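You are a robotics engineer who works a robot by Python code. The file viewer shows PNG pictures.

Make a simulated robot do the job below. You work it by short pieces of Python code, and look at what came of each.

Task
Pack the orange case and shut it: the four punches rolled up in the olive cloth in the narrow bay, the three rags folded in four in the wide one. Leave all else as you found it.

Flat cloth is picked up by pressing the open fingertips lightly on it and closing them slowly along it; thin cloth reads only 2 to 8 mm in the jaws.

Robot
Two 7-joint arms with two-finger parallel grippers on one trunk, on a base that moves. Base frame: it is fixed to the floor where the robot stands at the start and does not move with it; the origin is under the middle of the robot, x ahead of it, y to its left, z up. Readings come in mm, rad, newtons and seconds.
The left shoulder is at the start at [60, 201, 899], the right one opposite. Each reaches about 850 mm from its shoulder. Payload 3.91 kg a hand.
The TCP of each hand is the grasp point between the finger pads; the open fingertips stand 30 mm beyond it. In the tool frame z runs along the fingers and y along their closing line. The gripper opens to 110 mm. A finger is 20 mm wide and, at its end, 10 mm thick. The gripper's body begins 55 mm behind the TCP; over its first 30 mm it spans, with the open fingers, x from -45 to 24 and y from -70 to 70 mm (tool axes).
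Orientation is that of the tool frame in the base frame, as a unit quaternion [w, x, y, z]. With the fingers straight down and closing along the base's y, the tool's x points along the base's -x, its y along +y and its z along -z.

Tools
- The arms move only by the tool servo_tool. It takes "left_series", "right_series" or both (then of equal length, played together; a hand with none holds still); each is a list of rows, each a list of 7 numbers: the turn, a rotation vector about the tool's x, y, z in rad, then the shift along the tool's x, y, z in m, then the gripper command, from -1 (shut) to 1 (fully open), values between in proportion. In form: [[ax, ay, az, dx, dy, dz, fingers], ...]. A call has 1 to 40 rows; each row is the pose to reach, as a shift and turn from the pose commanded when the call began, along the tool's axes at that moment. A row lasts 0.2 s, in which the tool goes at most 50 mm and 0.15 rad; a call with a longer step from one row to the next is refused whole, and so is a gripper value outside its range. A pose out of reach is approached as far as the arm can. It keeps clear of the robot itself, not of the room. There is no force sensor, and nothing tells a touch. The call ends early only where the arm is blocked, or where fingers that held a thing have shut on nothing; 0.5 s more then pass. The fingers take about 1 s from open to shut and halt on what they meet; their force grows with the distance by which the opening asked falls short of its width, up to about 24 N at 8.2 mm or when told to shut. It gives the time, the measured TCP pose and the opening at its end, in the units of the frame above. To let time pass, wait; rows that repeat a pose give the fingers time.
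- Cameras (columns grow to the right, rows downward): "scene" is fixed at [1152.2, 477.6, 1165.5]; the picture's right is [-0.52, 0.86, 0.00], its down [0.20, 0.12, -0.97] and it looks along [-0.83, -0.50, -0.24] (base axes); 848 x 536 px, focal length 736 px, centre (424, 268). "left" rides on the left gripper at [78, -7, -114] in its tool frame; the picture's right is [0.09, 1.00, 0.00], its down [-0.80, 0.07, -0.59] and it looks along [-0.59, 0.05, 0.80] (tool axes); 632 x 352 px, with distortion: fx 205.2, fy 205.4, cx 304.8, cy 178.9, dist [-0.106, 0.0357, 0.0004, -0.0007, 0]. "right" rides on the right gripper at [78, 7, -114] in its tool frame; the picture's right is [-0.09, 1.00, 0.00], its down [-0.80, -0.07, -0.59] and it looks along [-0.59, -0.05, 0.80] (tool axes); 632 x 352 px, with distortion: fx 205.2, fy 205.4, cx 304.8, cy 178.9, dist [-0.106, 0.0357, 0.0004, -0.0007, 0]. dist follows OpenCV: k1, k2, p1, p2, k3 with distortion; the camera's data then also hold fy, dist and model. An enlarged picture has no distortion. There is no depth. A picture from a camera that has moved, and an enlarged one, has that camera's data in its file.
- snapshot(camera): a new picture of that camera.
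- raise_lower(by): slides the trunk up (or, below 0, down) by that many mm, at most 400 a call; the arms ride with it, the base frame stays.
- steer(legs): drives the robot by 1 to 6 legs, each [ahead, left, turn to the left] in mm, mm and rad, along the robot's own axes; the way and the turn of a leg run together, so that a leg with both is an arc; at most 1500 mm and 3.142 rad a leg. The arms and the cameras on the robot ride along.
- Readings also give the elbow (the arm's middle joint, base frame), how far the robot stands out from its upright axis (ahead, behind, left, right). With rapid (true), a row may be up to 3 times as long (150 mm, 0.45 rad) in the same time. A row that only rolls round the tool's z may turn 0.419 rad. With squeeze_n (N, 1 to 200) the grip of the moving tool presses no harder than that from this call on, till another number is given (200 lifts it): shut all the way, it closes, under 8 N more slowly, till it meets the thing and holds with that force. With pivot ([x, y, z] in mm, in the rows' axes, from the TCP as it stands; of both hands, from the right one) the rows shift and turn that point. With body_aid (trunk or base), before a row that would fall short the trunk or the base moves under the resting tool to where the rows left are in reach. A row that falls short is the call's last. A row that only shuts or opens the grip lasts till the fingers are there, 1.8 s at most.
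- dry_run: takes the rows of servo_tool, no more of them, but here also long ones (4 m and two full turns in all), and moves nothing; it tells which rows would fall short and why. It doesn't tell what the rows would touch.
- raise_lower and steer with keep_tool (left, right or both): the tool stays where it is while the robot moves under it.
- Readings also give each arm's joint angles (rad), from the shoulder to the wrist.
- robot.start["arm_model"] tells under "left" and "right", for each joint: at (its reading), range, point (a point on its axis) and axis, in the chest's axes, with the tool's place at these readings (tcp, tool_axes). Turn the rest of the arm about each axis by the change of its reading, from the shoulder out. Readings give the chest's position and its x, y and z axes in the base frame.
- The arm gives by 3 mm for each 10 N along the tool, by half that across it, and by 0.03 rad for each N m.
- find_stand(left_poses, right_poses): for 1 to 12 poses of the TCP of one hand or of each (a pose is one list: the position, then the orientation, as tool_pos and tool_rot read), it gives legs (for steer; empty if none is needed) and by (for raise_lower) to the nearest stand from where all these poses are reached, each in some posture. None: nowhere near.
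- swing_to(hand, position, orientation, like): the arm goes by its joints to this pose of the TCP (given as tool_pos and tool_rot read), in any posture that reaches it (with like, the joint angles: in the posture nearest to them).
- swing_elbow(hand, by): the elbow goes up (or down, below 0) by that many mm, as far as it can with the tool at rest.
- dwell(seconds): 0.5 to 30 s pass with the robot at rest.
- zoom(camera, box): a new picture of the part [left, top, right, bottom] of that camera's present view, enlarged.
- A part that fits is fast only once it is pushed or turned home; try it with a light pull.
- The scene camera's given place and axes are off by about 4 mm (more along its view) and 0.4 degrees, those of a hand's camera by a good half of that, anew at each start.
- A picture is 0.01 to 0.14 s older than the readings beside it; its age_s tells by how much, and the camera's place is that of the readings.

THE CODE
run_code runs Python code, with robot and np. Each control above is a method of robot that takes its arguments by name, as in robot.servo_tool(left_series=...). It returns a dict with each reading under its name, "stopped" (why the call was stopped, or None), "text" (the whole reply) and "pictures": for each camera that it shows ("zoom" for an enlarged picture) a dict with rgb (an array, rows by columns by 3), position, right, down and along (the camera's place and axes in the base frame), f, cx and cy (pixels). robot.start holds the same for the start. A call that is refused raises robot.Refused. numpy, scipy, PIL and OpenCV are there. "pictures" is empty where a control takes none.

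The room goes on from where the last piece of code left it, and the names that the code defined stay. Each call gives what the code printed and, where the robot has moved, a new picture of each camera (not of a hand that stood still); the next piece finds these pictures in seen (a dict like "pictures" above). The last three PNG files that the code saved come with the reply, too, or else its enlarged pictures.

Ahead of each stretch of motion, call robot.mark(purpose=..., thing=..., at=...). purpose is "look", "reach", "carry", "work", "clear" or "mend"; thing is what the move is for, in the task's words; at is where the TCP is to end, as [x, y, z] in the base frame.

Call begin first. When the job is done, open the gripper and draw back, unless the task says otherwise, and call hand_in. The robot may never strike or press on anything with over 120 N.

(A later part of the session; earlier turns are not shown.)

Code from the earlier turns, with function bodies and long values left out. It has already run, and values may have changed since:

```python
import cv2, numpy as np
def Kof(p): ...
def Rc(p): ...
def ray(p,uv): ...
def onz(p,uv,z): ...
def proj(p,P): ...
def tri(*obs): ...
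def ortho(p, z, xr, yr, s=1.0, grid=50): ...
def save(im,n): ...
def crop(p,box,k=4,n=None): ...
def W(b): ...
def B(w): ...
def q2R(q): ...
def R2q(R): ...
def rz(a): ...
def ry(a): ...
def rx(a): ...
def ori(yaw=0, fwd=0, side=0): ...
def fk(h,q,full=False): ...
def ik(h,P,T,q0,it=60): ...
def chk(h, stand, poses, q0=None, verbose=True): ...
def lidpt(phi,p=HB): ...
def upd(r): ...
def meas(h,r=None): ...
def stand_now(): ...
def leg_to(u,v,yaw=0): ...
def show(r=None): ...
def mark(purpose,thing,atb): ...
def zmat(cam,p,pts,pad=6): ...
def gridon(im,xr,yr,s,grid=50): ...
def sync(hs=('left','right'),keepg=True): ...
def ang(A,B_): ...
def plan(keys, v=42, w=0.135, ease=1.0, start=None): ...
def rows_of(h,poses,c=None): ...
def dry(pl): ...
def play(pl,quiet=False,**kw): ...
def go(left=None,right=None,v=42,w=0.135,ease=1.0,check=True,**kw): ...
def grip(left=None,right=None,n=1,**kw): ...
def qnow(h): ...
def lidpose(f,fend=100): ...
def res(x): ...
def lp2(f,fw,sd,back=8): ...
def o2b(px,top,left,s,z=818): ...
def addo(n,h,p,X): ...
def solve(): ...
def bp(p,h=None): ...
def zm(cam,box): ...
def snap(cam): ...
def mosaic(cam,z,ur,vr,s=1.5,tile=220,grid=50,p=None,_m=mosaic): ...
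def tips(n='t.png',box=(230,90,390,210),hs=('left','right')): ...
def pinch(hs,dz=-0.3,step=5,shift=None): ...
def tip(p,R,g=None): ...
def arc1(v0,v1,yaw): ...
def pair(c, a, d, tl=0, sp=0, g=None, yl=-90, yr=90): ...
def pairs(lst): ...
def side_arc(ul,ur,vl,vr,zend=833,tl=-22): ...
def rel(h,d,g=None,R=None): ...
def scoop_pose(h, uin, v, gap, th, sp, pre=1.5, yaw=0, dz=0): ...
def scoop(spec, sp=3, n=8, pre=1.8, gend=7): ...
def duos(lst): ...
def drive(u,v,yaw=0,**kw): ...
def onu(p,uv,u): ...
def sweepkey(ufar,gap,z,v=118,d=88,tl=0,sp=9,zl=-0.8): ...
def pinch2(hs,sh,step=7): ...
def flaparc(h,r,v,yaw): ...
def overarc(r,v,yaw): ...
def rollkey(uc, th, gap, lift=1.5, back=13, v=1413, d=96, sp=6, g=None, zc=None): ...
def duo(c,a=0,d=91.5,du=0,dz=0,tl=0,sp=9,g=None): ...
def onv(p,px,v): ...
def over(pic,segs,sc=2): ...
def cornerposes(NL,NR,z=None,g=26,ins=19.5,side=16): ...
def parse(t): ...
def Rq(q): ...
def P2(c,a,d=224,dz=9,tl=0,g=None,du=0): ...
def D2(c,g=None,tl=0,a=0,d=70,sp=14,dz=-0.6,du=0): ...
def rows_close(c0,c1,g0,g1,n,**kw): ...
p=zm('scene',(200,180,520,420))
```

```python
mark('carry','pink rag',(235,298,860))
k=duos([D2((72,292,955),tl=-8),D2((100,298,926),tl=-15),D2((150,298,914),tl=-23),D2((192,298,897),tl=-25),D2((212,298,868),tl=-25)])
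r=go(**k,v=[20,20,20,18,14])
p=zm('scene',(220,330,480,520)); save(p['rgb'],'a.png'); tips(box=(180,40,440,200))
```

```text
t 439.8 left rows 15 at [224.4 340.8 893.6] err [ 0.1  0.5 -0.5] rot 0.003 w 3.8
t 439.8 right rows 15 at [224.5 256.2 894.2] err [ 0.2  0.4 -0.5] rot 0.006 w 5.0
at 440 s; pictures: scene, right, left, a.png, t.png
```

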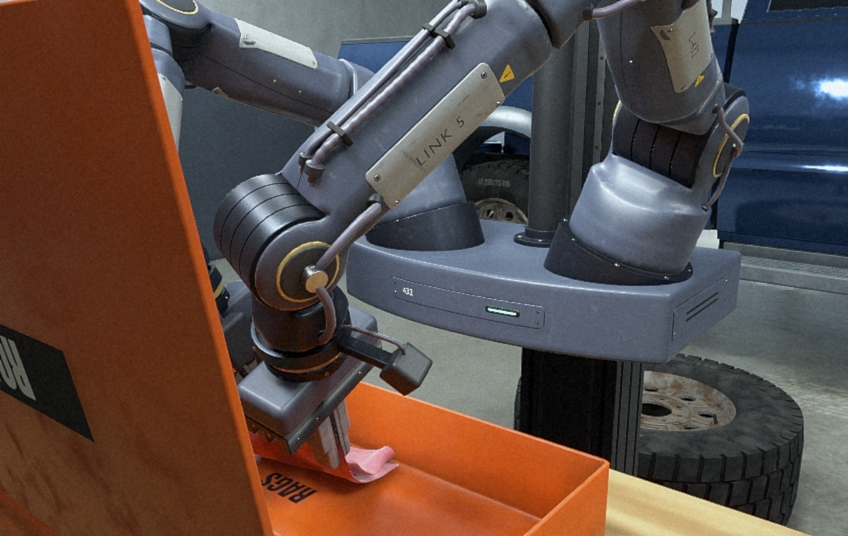

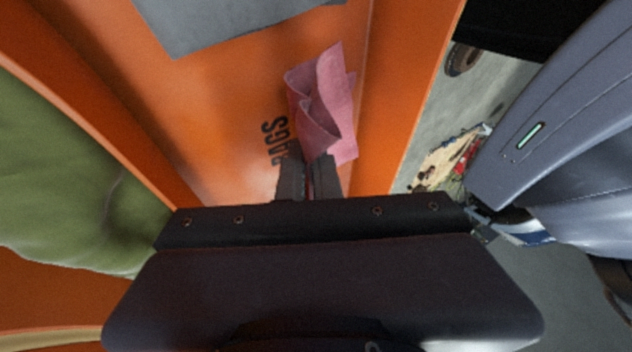

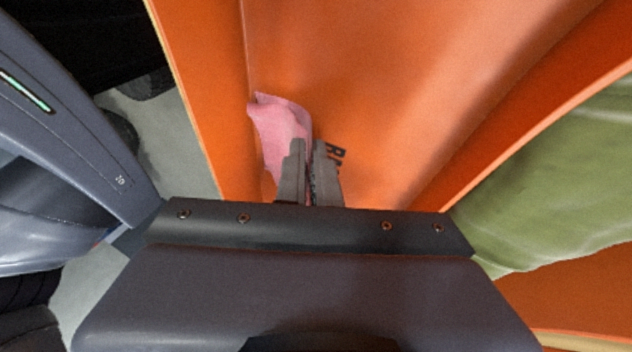

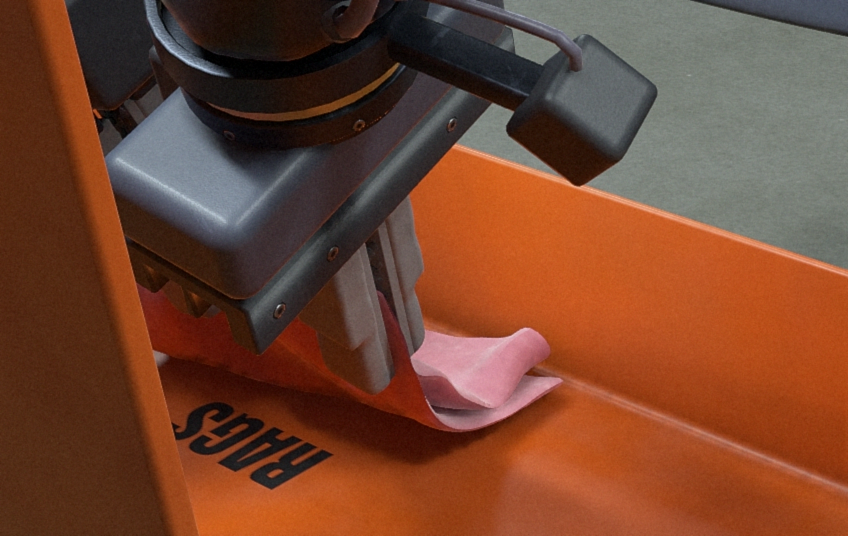

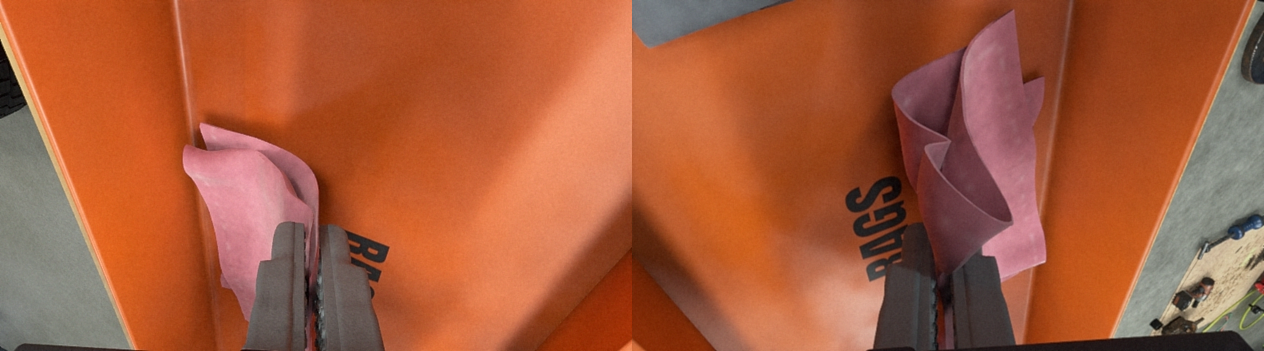

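```python
r=go(**duos([D2((222,298,850),tl=-24),D2((230,298,837),tl=-23)]),v=10)
r=go(**duos([D2((222,298,841),26,tl=-23)]),v=4,ease=0.3,check=False)
tips('t0.png',box=(180,40,440,200))
mark('clear','pink rag',(285,298,900))
r=go(**duos([D2((248,298,848),28,tl=-16),D2((272,298,848),26,tl=-8),D2((284,298,850),22,tl=-2)]),v=10)
p=zm('scene',(220,330,480,520)); save(p['rgb'],'a.png'); tips(box=(180,40,440,200))
```

```text
t 441.3 left rows 6 at [241.1 340.9 863.7] err [-0.3  0.6  0.2] rot 0.005 w 3.8
t 441.3 right rows 6 at [241.4 255.8 864.1] err [0.1 0.  0. ] rot 0.005 w 5.0
t 442.3 left rows 3 at [233.5 340.3 867.8] err [0.1 0.1 0.3] rot 0.003 w 25.9
t 442.3 right rows 3 at [233.5 256.  868.3] err [0.1 0.2 0.2] rot 0.005 w 26.0
t 444.3 left rows 8 at [284.8 341.1 878.5] err [-0.2  0.8 -0.3] rot 0.002 w 22.9
t 444.3 right rows 8 at [285.5 256.  879.3] err [ 0.5  0.3 -0.1] rot 0.005 w 23.0
at 444 s; pictures: scene, right, left, t0.png, a.png, t.png
```

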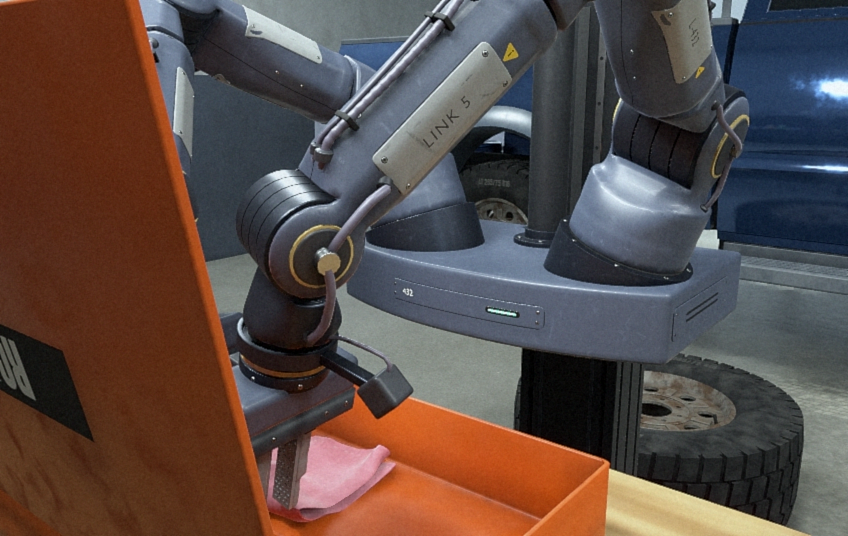

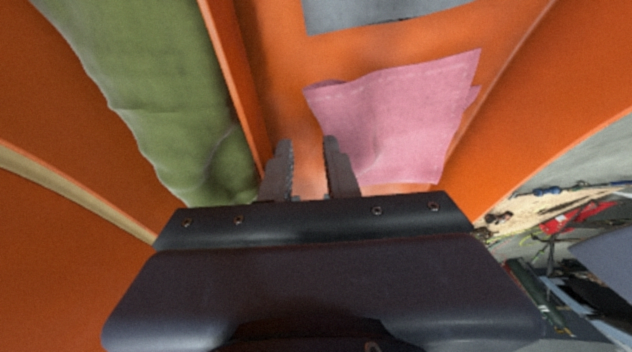

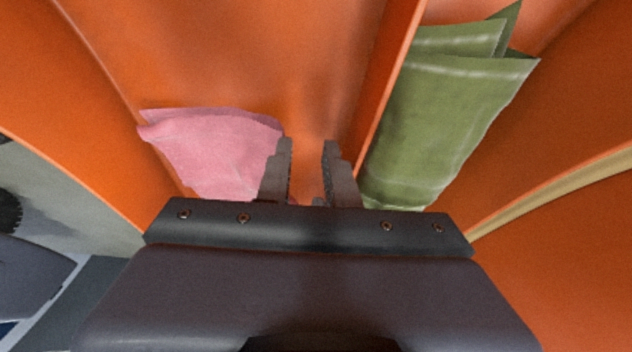

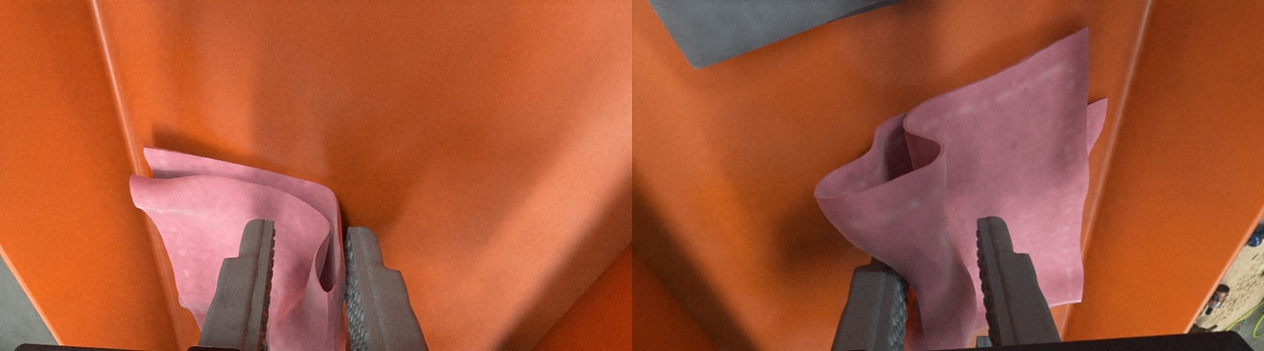

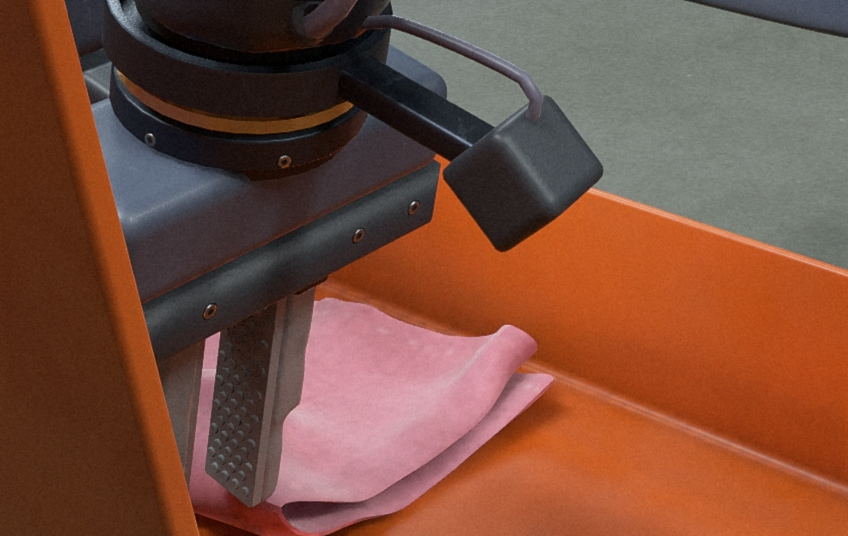

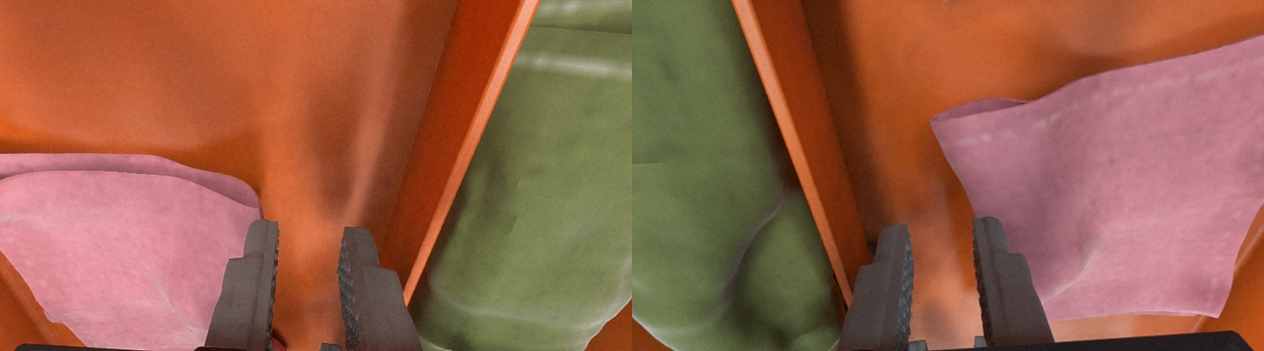

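```python
mark('clear','pink rag',(250,285,1000))
r=go(**duos([D2((283,298,880),26),D2((262,290,940),30,d=110,sp=8),D2((250,285,975),34,d=150,sp=2)]),v=[16,28,28])
a,_=mosaic('left',832,(115,325),(200,400),3.2,tile=110,grid=20)
b,_=mosaic('right',832,(115,325),(30,230),3.2,tile=110,grid=20)
save(np.hstack([a,b]),'m.png')
p=zm('scene',(220,380,440,536)); save(p['rgb'],'a.png')
```

```text
t 446.6 left rows 8 at [ 249.8  361.4 1004.2] err [-0.2  0.3 -0.5] rot 0.003 w 34.9
t 446.6 right rows 8 at [ 249.6  209.  1005.3] err [-0.4  0.1  0. ] rot 0.005 w 34.0
at 447 s; pictures: scene, right, left, m.png, a.png
```

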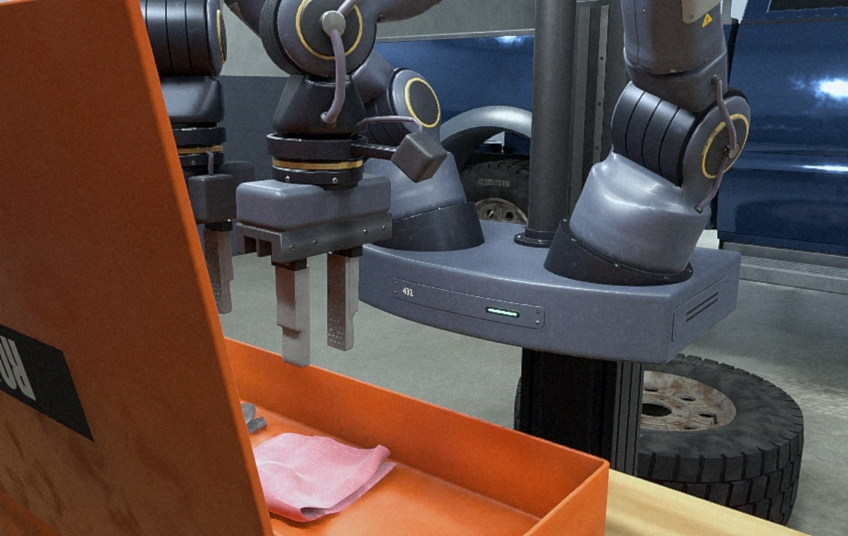

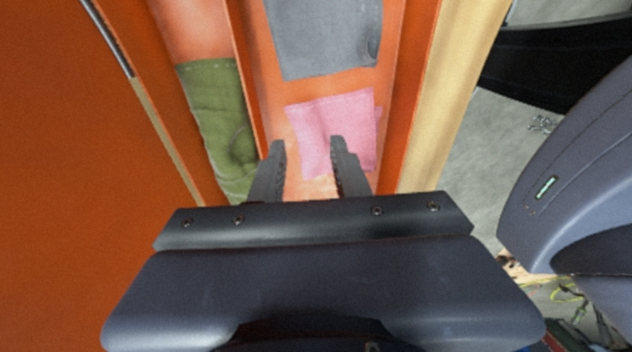

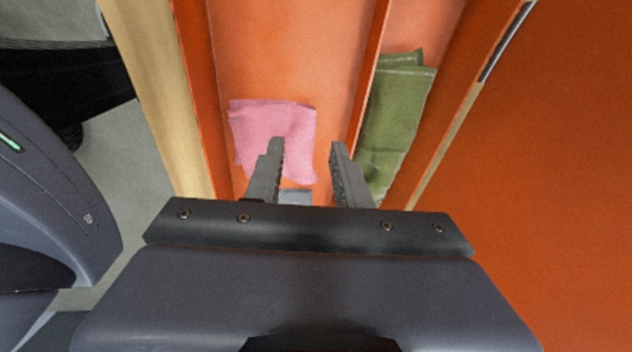

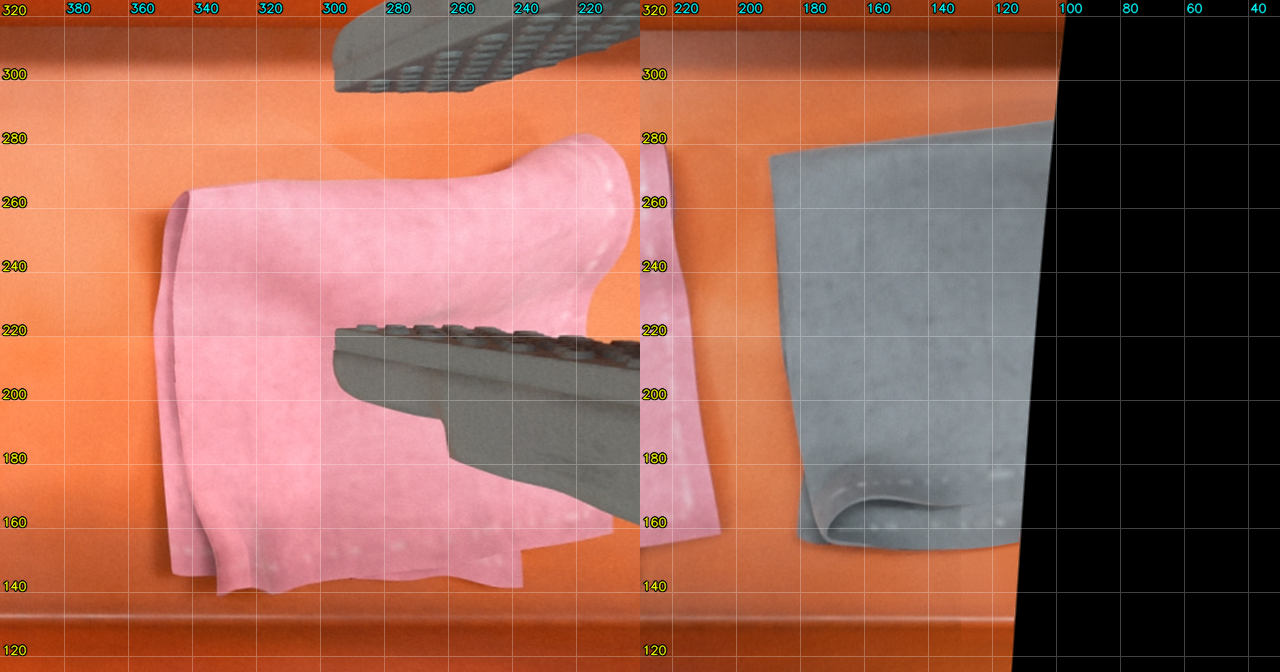

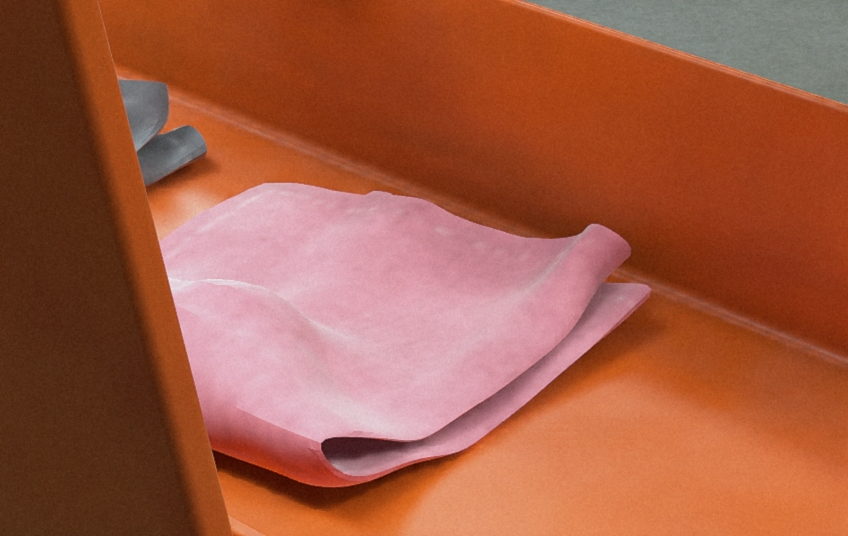

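```python
mark('reach','teal rag',(462,1064,850))
drive(-170,1065)
r=go(**duos([P2((410,1065,950),0,205,0,0,56),P2((462,1064.5,885),0,222,0,0,64)]),v=32)
a,_=mosaic('left',824,(300,620),(1130,1230),2.6,tile=160,grid=20)
b,_=mosaic('right',824,(300,620),(900,1000),2.6,tile=160,grid=20)
save(np.hstack([a,b]),'m.png')
```

```text
t 451.1 stopped None stand [-165.8 1072.3 1133.4   -0. ]
  left [ 329.5 1166.5 1004.6] z [0.0, -0.03, -1.0] y [1.0, -0.0, 0.0] w 34.9 q [-0.237, 0.719, 0.045, 1.614, -0.419, 0.937, -1.025]
  right [ 328.7 1014.  1005.3] z [0.0, 0.04, -1.0] y [-1.0, 0.01, -0.0] w 34.0 q [-0.028, 0.822, 0.476, 1.576, -0.742, 1.072, -0.726]
t 453.8 left rows 8 at [ 461.5 1176.4  914.6] err [-0.5  0.9 -0.4] rot 0.004 w 63.0
t 453.8 right rows 8 at [462.2 954.  914.7] err [ 0.2  0.5 -0.3] rot 0.005 w 64.0
at 454 s; pictures: scene, right, left, m.png
```

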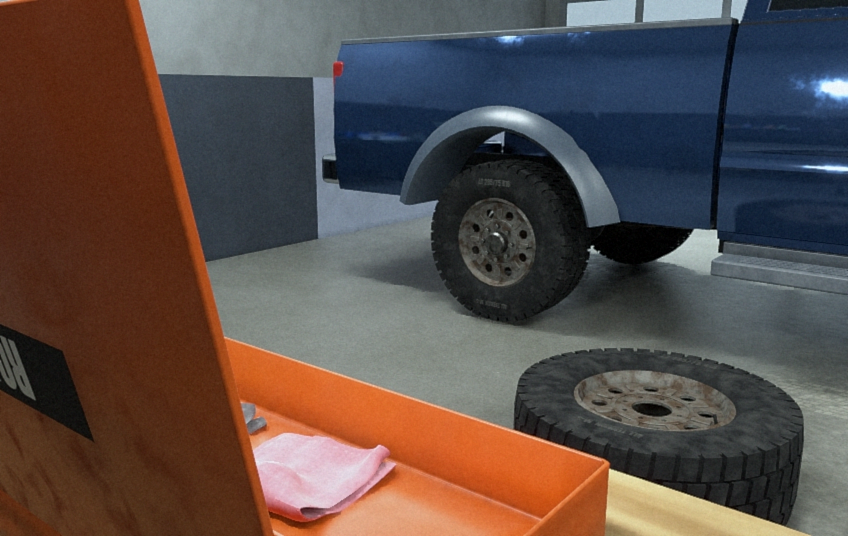

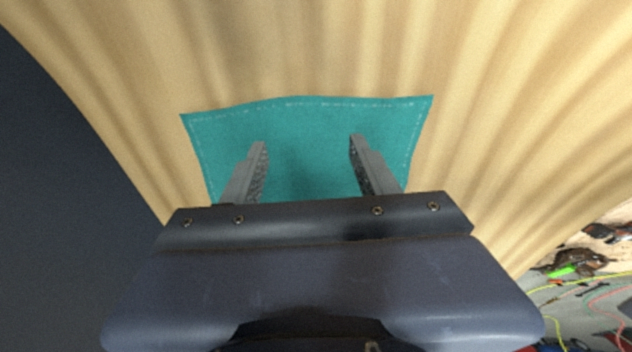

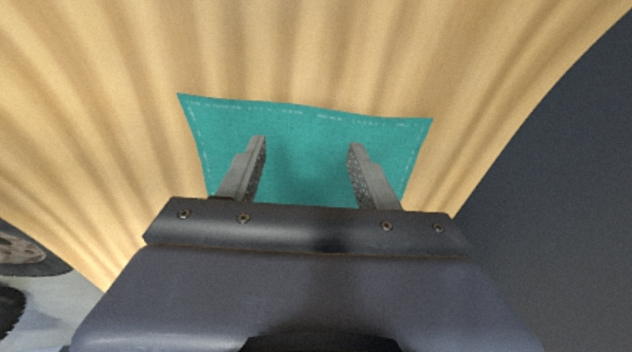

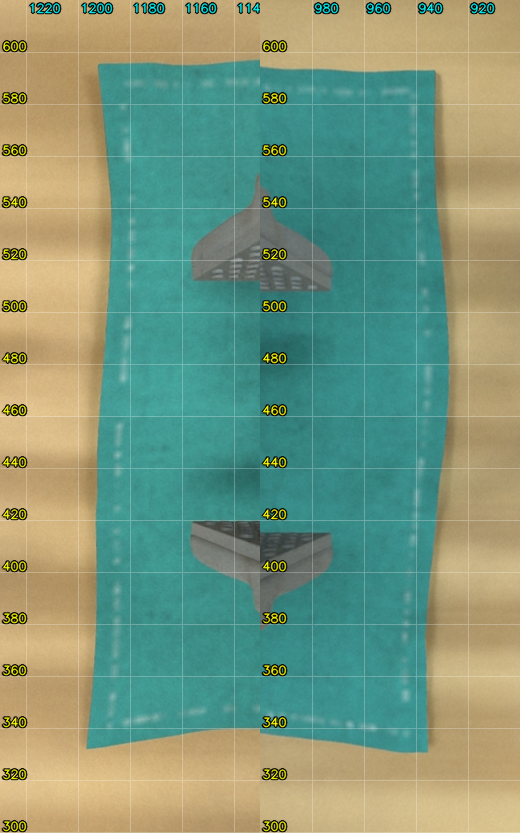

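```python
def rows_gen(F,c0,c1,g0,g1,n):
    L=[duo(**F(np.array(c0,float)+(np.array(c1,float)-c0)*(i+1)/n,g0+(g1-g0)*(i+1)/n)) for i in range(n)]
    return play({'left':[l for l,r in L],'right':[r for l,r in L]})
F=lambda c,g: P2(c,0,225.5,-1,0,g)
r=go(**duos([F((464.3,1060.3,836),64),F((464.3,1060.3,818.9),64)]),v=[20,6])
tips('t0.png',box=(220,90,400,190))
mark('work','teal rag',(455,1060,850))
r=rows_gen(F,(464.3,1060.3,818.9),(455,1060.3,818.9),64,14,7)
tips(box=(240,90,380,190))
```

```text
t 455.6 left rows 8 at [ 464.1 1173.4  851.4] err [-0.2  0.4  3. ] rot 0.004 w 63.0
t 455.6 right rows 8 at [464.3 948.2 852.4] err [0.  0.6 3. ] rot 0.004 w 63.8
t 457.2 left rows 7 at [ 456.9 1173.4  851.5] err [1.9 0.4 3.1] rot 0.002 w 13.8
t 457.2 right rows 7 at [456.5 948.9 852.4] err [1.5 1.3 3. ] rot 0.004 w 14.5
at 457 s; pictures: scene, right, left, t0.png, t.png
```

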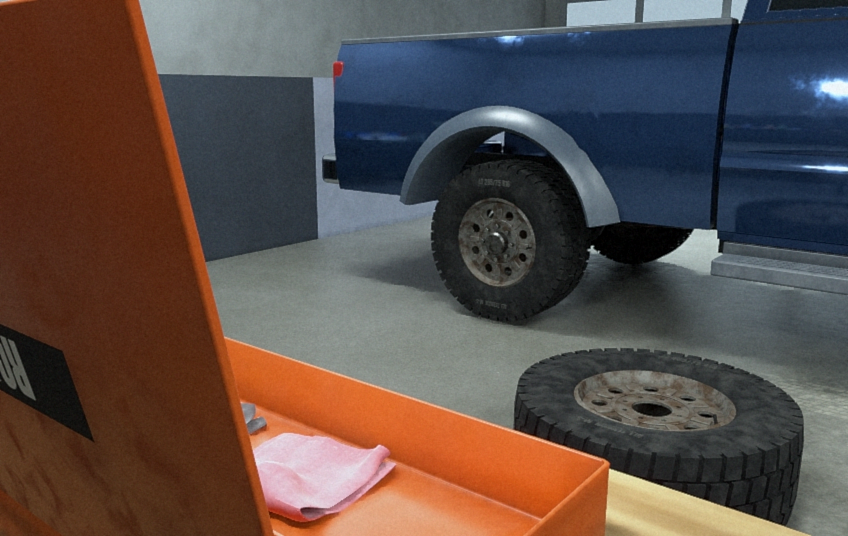

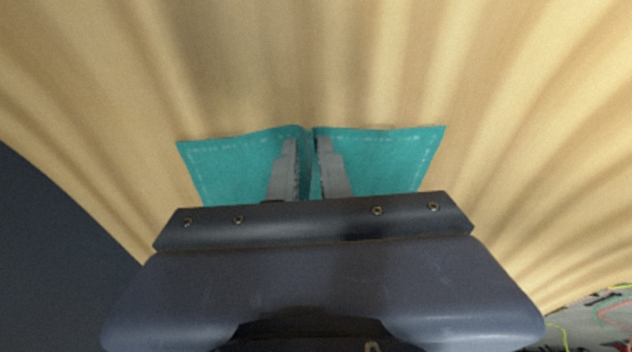

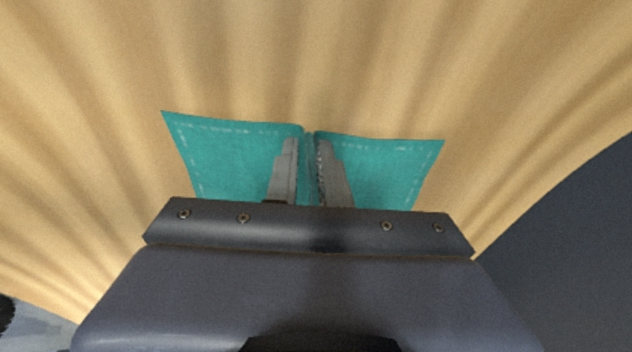

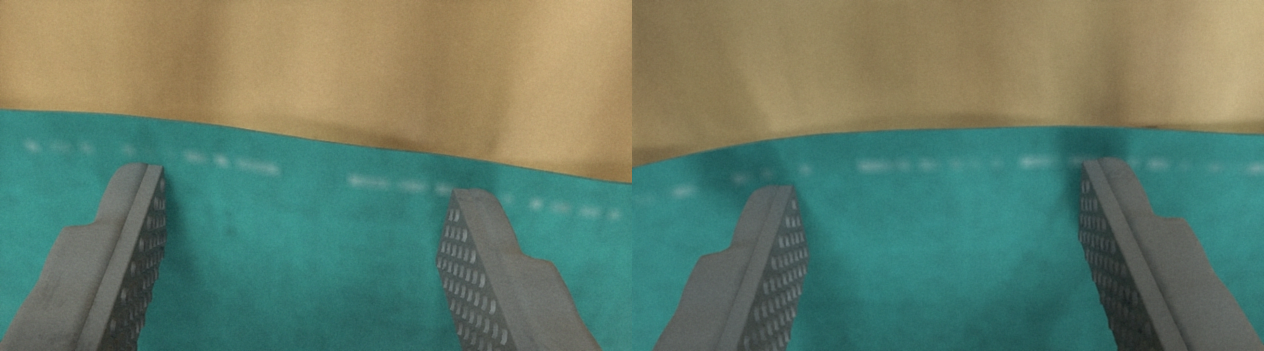

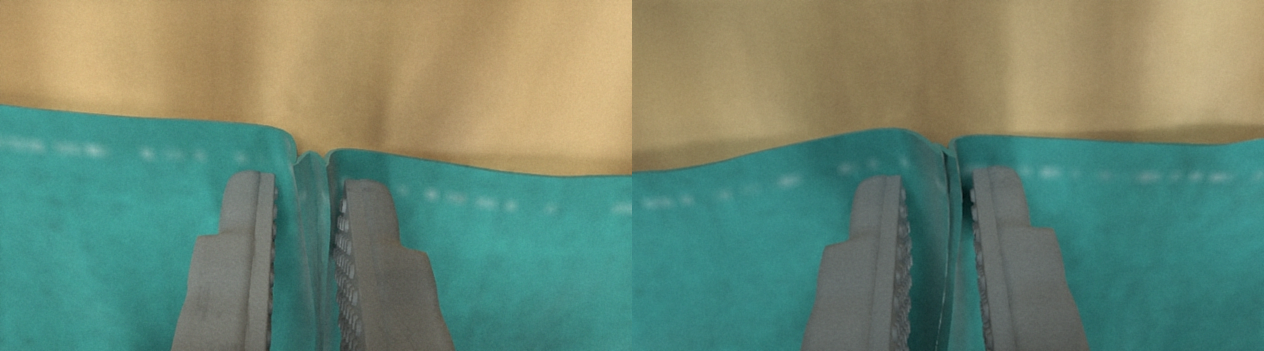

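```python
zl=zm('left',(280,115,340,185)); zr=zm('right',(280,115,340,185))
save(np.hstack([zl['rgb'],zr['rgb']]),'t.png')
a,_=mosaic('left',824,(320,600),(1130,1220),2.8,tile=160,grid=20)
b,_=mosaic('right',824,(320,600),(905,995),2.8,tile=160,grid=20)
save(np.hstack([a,b]),'m.png')
```

```text
at 457 s; pictures: t.png, m.png
```

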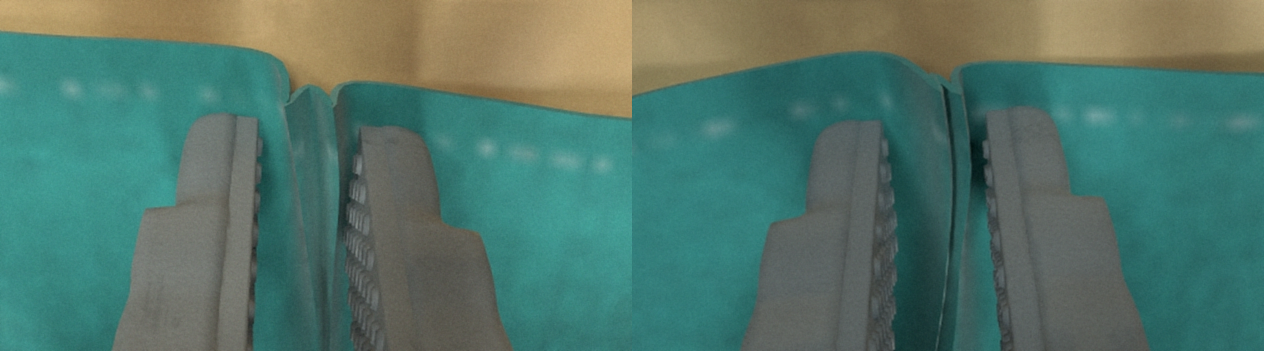

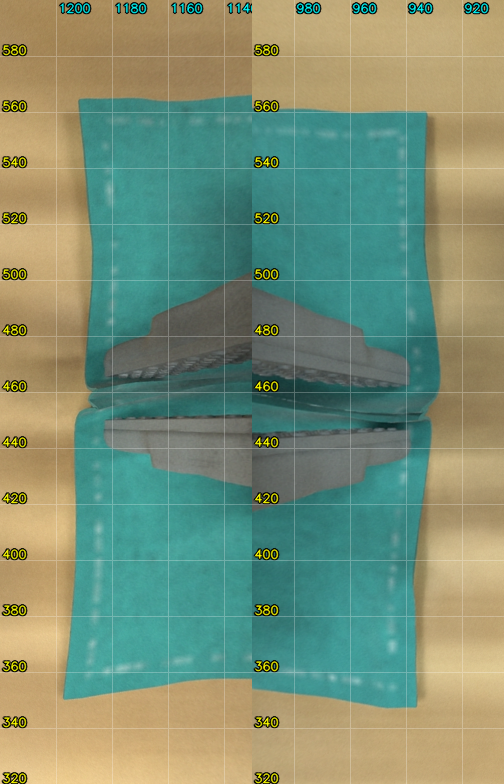

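```python
mark('mend','teal rag',(456,1061,885))
r=go(**duos([F((456,1060.3,835),18),F((456,1060.3,872),30)]),v=[12,24])
r=upd(robot.steer(legs=[leg_to(-85,1015,0)],keep_tool='both')); sync(); show()
k=duos([P2((456,1061,880),-45,200,-1,0,34),P2((456,1061,862),-90,176,-1,0,34)])
k2=duos([P2((440,1061,819),-90,224,-1,0,34),P2((410,1010,950),-90,224,-1,0),P2((400,1110,831),-90,224,-1,34)])
for h in k:
    o=chk(h,stand_now(),[x[:2] for x in k[h]+k2[h]],qnow(h),verbose=False); print(h,np.round(np.array(o),2).tolist())
r=go(**k,v=30)
a,_=mosaic('left',824,(480,600),(910,1210),2.8,tile=160,grid=20)
b,_=mosaic('right',824,(320,440),(910,1210),2.8,tile=160,grid=20)
save(np.vstack([a,b]),'m.png')
```

```text
t 459.0 left rows 5 at [ 455.2 1173.5  902.3] err [-0.8  0.5  0.8] rot 0.002 w 30.8
t 459.0 right rows 5 at [456.  948.5 902.7] err [0.  1.  0.2] rot 0.003 w 30.7
t 461.7 stopped None stand [ -82.  1018.6 1132.6   -0.2]
  left [ 457.8 1173.4  901.6] z [0.0, 0.0, -1.0] y [1.0, -0.0, 0.0] w 30.8 q [-0.072, 0.944, -0.012, 1.484, -0.485, 0.796, -1.148]
  right [457.9 948.1 902.8] z [0.0, -0.0, -1.0] y [-1.0, 0.0, -0.0] w 30.7 q [-0.028, 1.079, 0.354, 1.398, -0.833, 0.97, -0.777]
left [[0.0, 0.0, 0.91, 1.09], [0.0, 0.0, 0.51, 0.87], [0.0, 0.0, 0.49, 0.78], [0.0, 0.0, 0.61, 0.9], [0.0, 0.0, 0.26, 1.15]]
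right [[0.0, 0.0, 1.02, 1.63], [0.0, 0.0, 0.97, 1.56], [0.0, 0.0, 0.91, 1.67], [0.0, 0.0, 0.76, 1.9], [0.0, 0.0, 0.58, 1.19]]
t 465.1 left rows 14 at [ 544.3 1061.2  891. ] err [ 0.3  0.2 -0.5] rot 0.004 w 33.8
t 465.1 right rows 14 at [ 368.2 1061.3  891.7] err [ 0.2  0.3 -0.8] rot 0.004 w 33.7
at 465 s; pictures: scene, right, left, m.png
```

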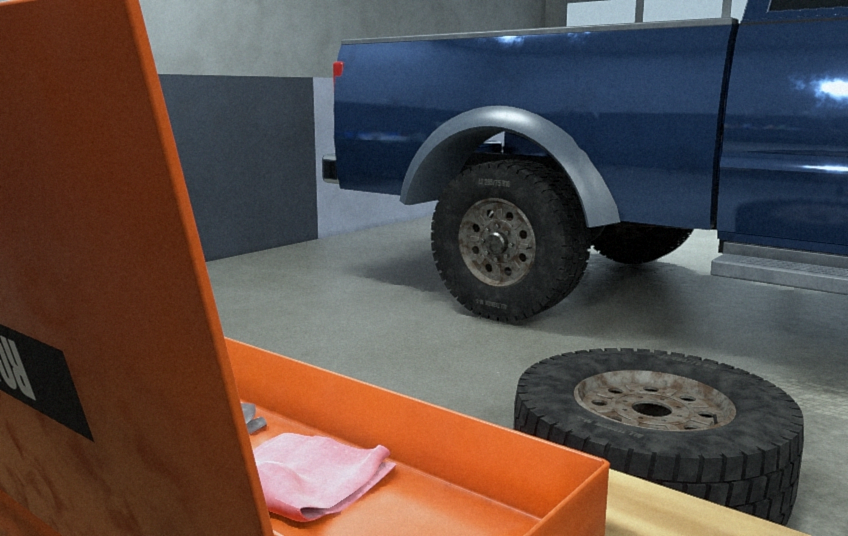

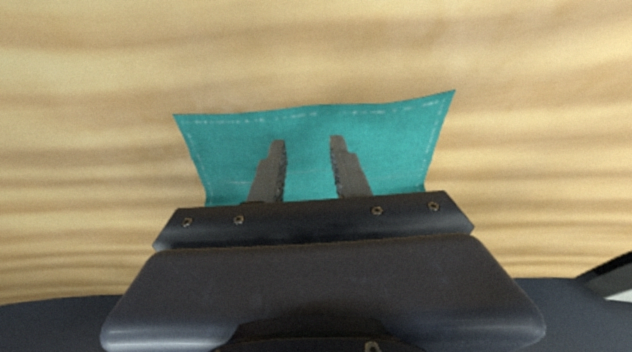

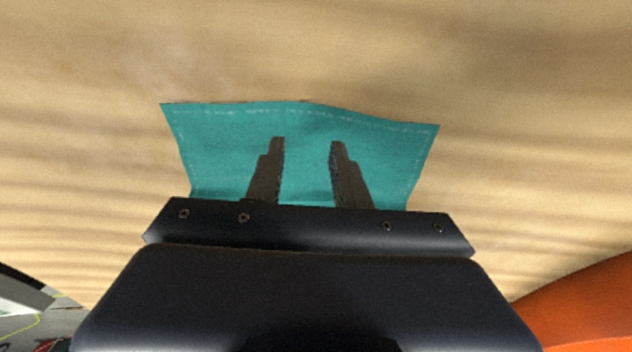

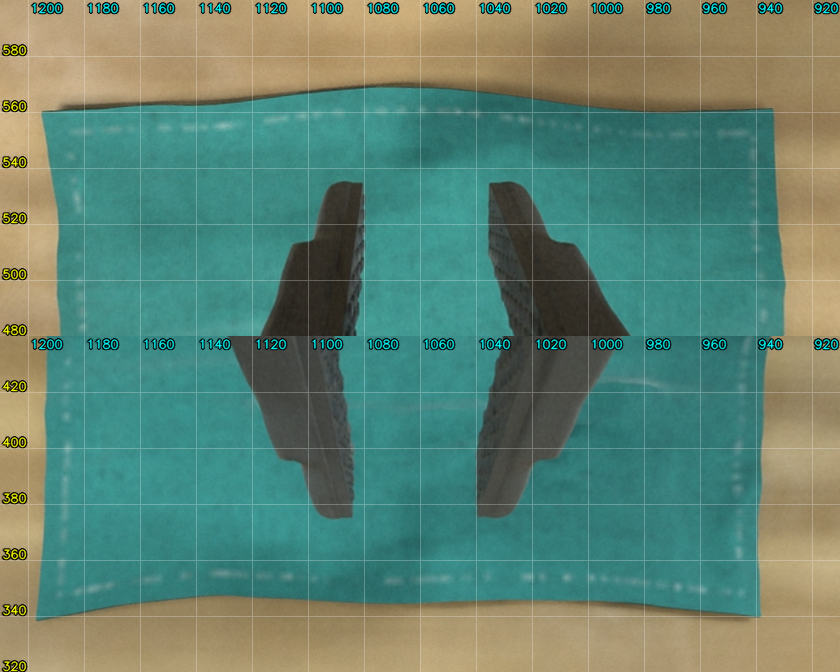

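```python
G=lambda c,g,d=226: P2(c,-90,d,-1,0,g,du=2)
r=go(**duos([G((456.5,1064.5,834),34,189),G((456.5,1064.5,818.3),34,189)]),v=[16,6])
mark('work','teal rag',(440,1064,850))
r=go(**duos([G((440,1064.5,818.3),34,226)]),v=8,ease=0.5,check=False)
a,_=mosaic('left',824,(480,600),(910,1210),2.8,tile=160,grid=20)
b,_=mosaic('right',824,(290,410),(910,1210),2.8,tile=160,grid=20)
save(np.vstack([a,b]),'m.png')
```

```text
t 466.8 left rows 7 at [ 551.1 1063.4  851.4] err [ 0.1 -0.1  3.6] rot 0.004 w 33.8
t 466.8 right rows 7 at [ 362.7 1065.9  852.2] err [0.7 0.4 3.4] rot 0.003 w 33.7
t 468.4 left rows 6 at [ 552.9 1063.3  851.4] err [-0.1 -0.2  3.6] rot 0.003 w 33.8
t 468.4 right rows 6 at [ 328.9 1065.5  852.2] err [1.9 0.  3.4] rot 0.003 w 33.7
at 468 s; pictures: scene, right, left, m.png
```

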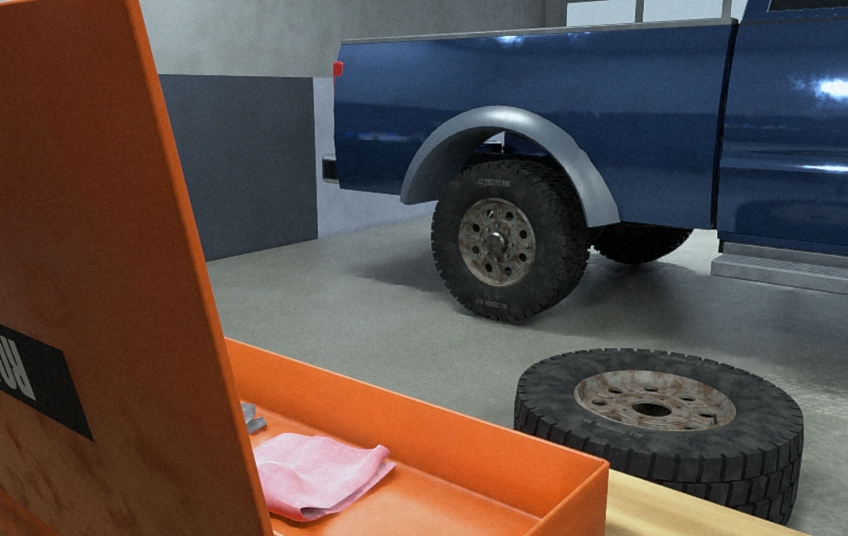

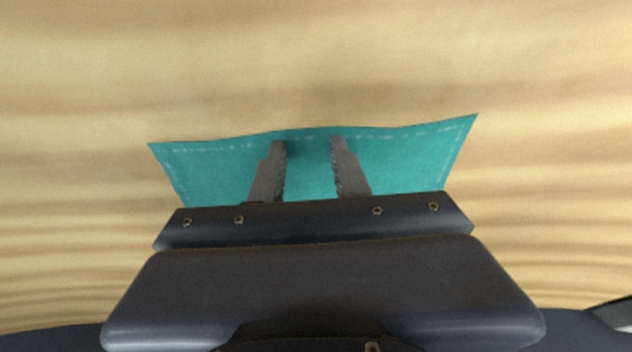

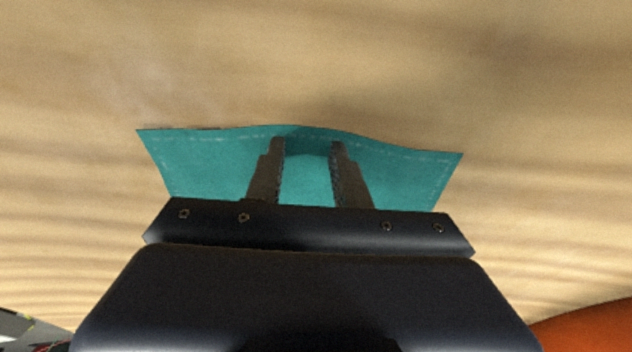

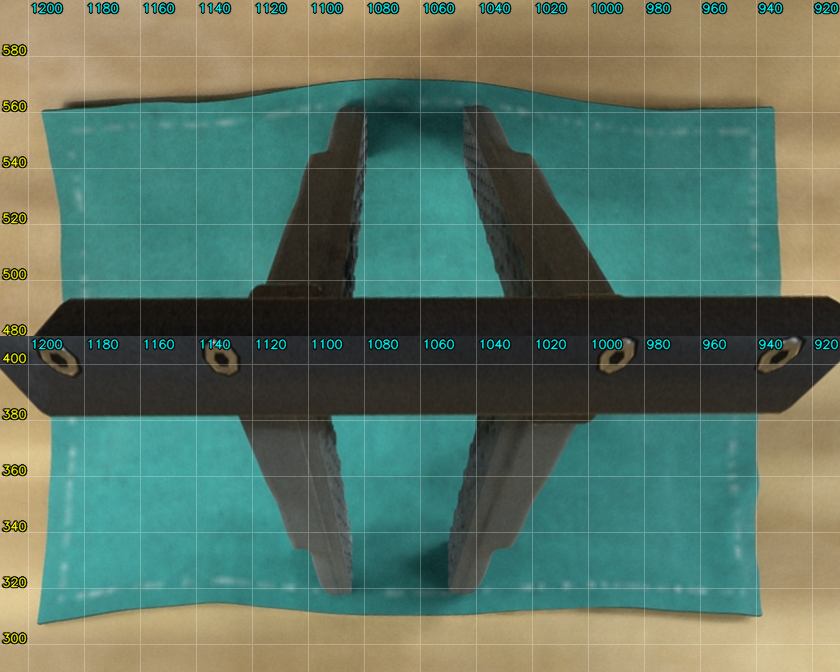

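```python
r=rows_gen(G,(440,1064.5,818.3),(440,1058,818.3),34,12,5)
tips(box=(270,110,350,185))
```

```text
t 469.7 left rows 5 at [ 553.7 1058.2  851.4] err [0.7 1.2 3.6] rot 0.008 w 10.9
t 469.7 right rows 5 at [ 327.9 1061.2  852.2] err [0.9 2.2 3.4] rot 0.009 w 11.0
at 470 s; pictures: scene, right, left, t.png
```

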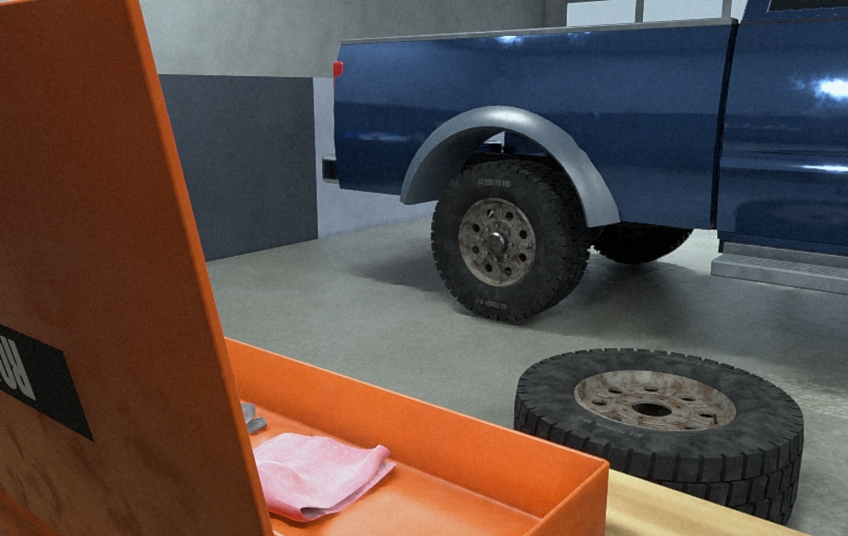

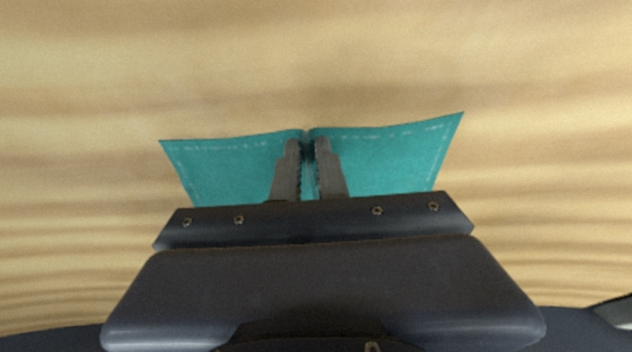

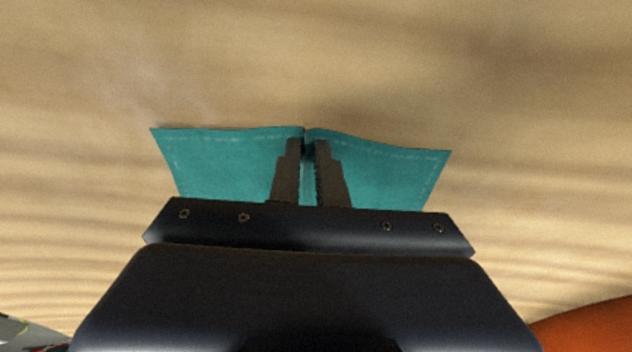

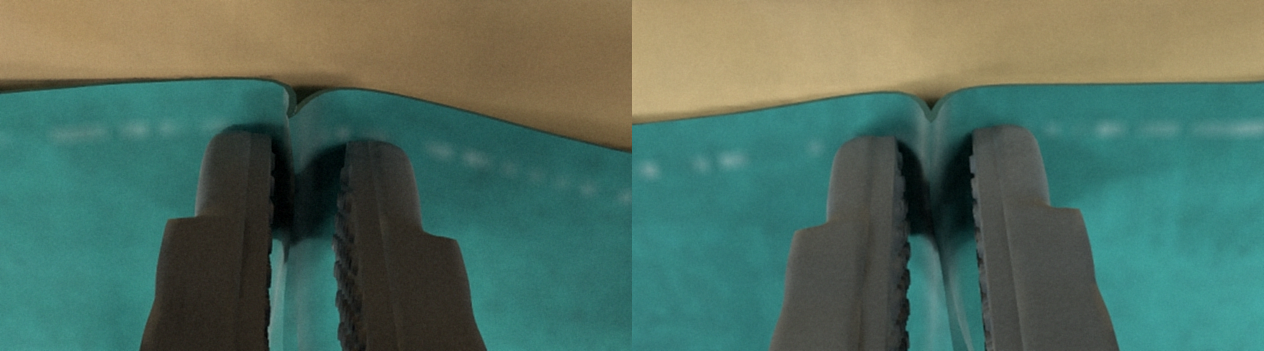

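```python
r=grip(left=0,right=0)
mark('carry','teal rag',(405,985,990))
r=go(**duos([P2((439,1058,850),-90,225,-0.5,0,du=2),P2((428,1035,925),-90,225,0,0,du=1),P2((405,985,962),-90,225,0,10)]),v=[12,24,24])
tips(box=(240,40,400,180))
```

```text
t 474.8 left rows 1 at [ 554.1 1057.7  851.4] err [1.1 0.7 3.6] rot 0.004 w 3.1
t 474.8 right rows 1 at [ 327.9 1060.   852.2] err [0.9 1.  3.4] rot 0.005 w 2.8
t 478.1 left rows 11 at [517.4 990.  991.9] err [-0.1 -0.3  0.4] rot 0.002 w 2.8
t 478.1 right rows 11 at [292.9 989.4 990.3] err [ 0.4 -0.8 -1.2] rot 0.004 w 2.6
at 478 s; pictures: scene, right, left, t.png
```

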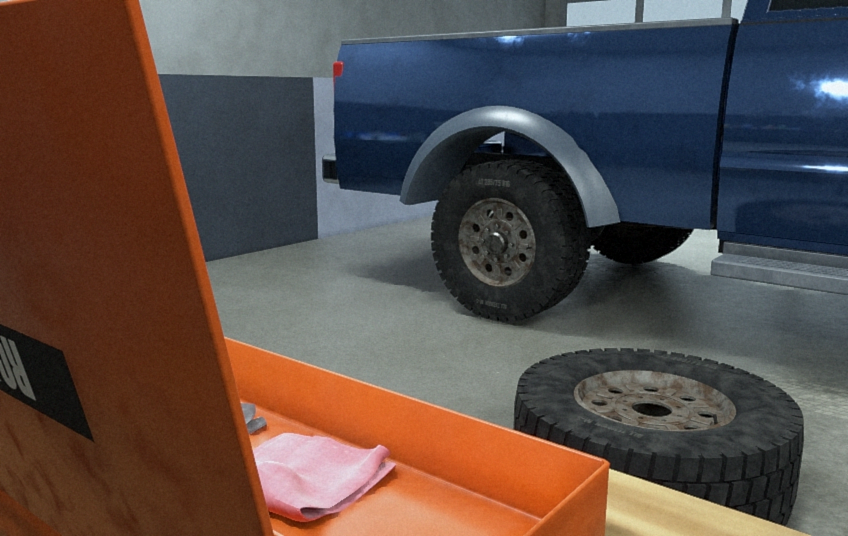

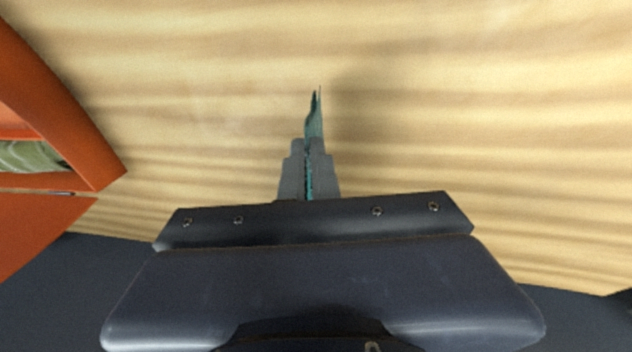

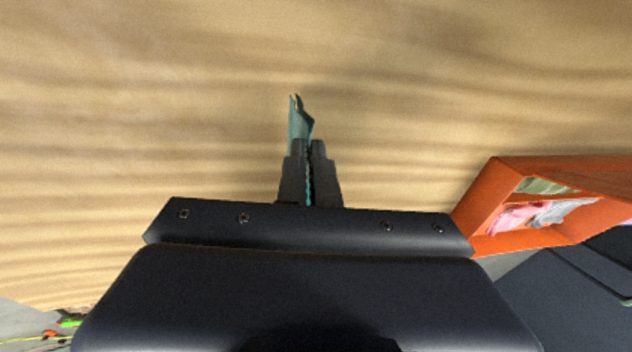

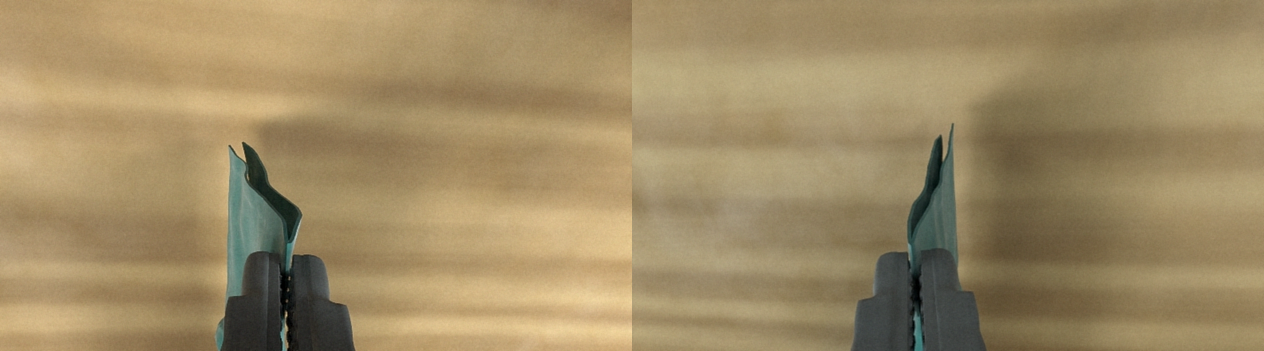

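```python
mark('work','teal rag',(405,1125,856))
T2=lambda v,z,tl,g=None: P2((405,v,z),-90,225,-0.8,tl,g)
r=go(**duos([T2(989,940,12),T2(1007,915,16),T2(1047,876,24),T2(1090,841,31),T2(1110,830,33)]),v=[16,18,20,18,12])
r=go(**duos([T2(1103,836,33,24)]),v=4,ease=0.3,check=False)
tips('t0.png',box=(200,60,420,200))
mark('clear','teal rag',(405,1120,910))
r=go(**duos([T2(1120,833,22,26),T2(1138,830,10,26),T2(1150,836,5,26),T2(1120,885,0,34)]),v=[10,10,10,22])
a,_=mosaic('left',825,(420,560),(970,1170),3.6,tile=110,grid=10)
b,_=mosaic('right',825,(255,395),(970,1170),3.6,tile=110,grid=10)
save(np.vstack([a,b]),'m.png')
```

```text
t 482.3 left rows 14 at [ 517.6 1125.8  854.6] err [ 0.1 -0.5 -0.2] rot 0.004 w 2.9
t 482.3 right rows 14 at [ 293.  1125.9  854.4] err [ 0.5 -0.4 -1.2] rot 0.004 w 2.8
t 483.3 left rows 3 at [ 518.4 1119.   860.5] err [ 0.9 -0.3 -0.3] rot 0.005 w 23.9
t 483.3 right rows 3 at [ 293.1 1118.6  860.6] err [ 0.6 -0.8 -1. ] rot 0.003 w 23.6
t 485.7 left rows 9 at [ 518.5 1119.1  914.4] err [ 1.  -0.9 -0.2] rot 0.006 w 33.8
t 485.7 right rows 9 at [ 293.6 1119.   914.3] err [ 1.1 -1.  -1.1] rot 0.003 w 34.6
at 486 s; pictures: scene, right, left, t0.png, m.png
```

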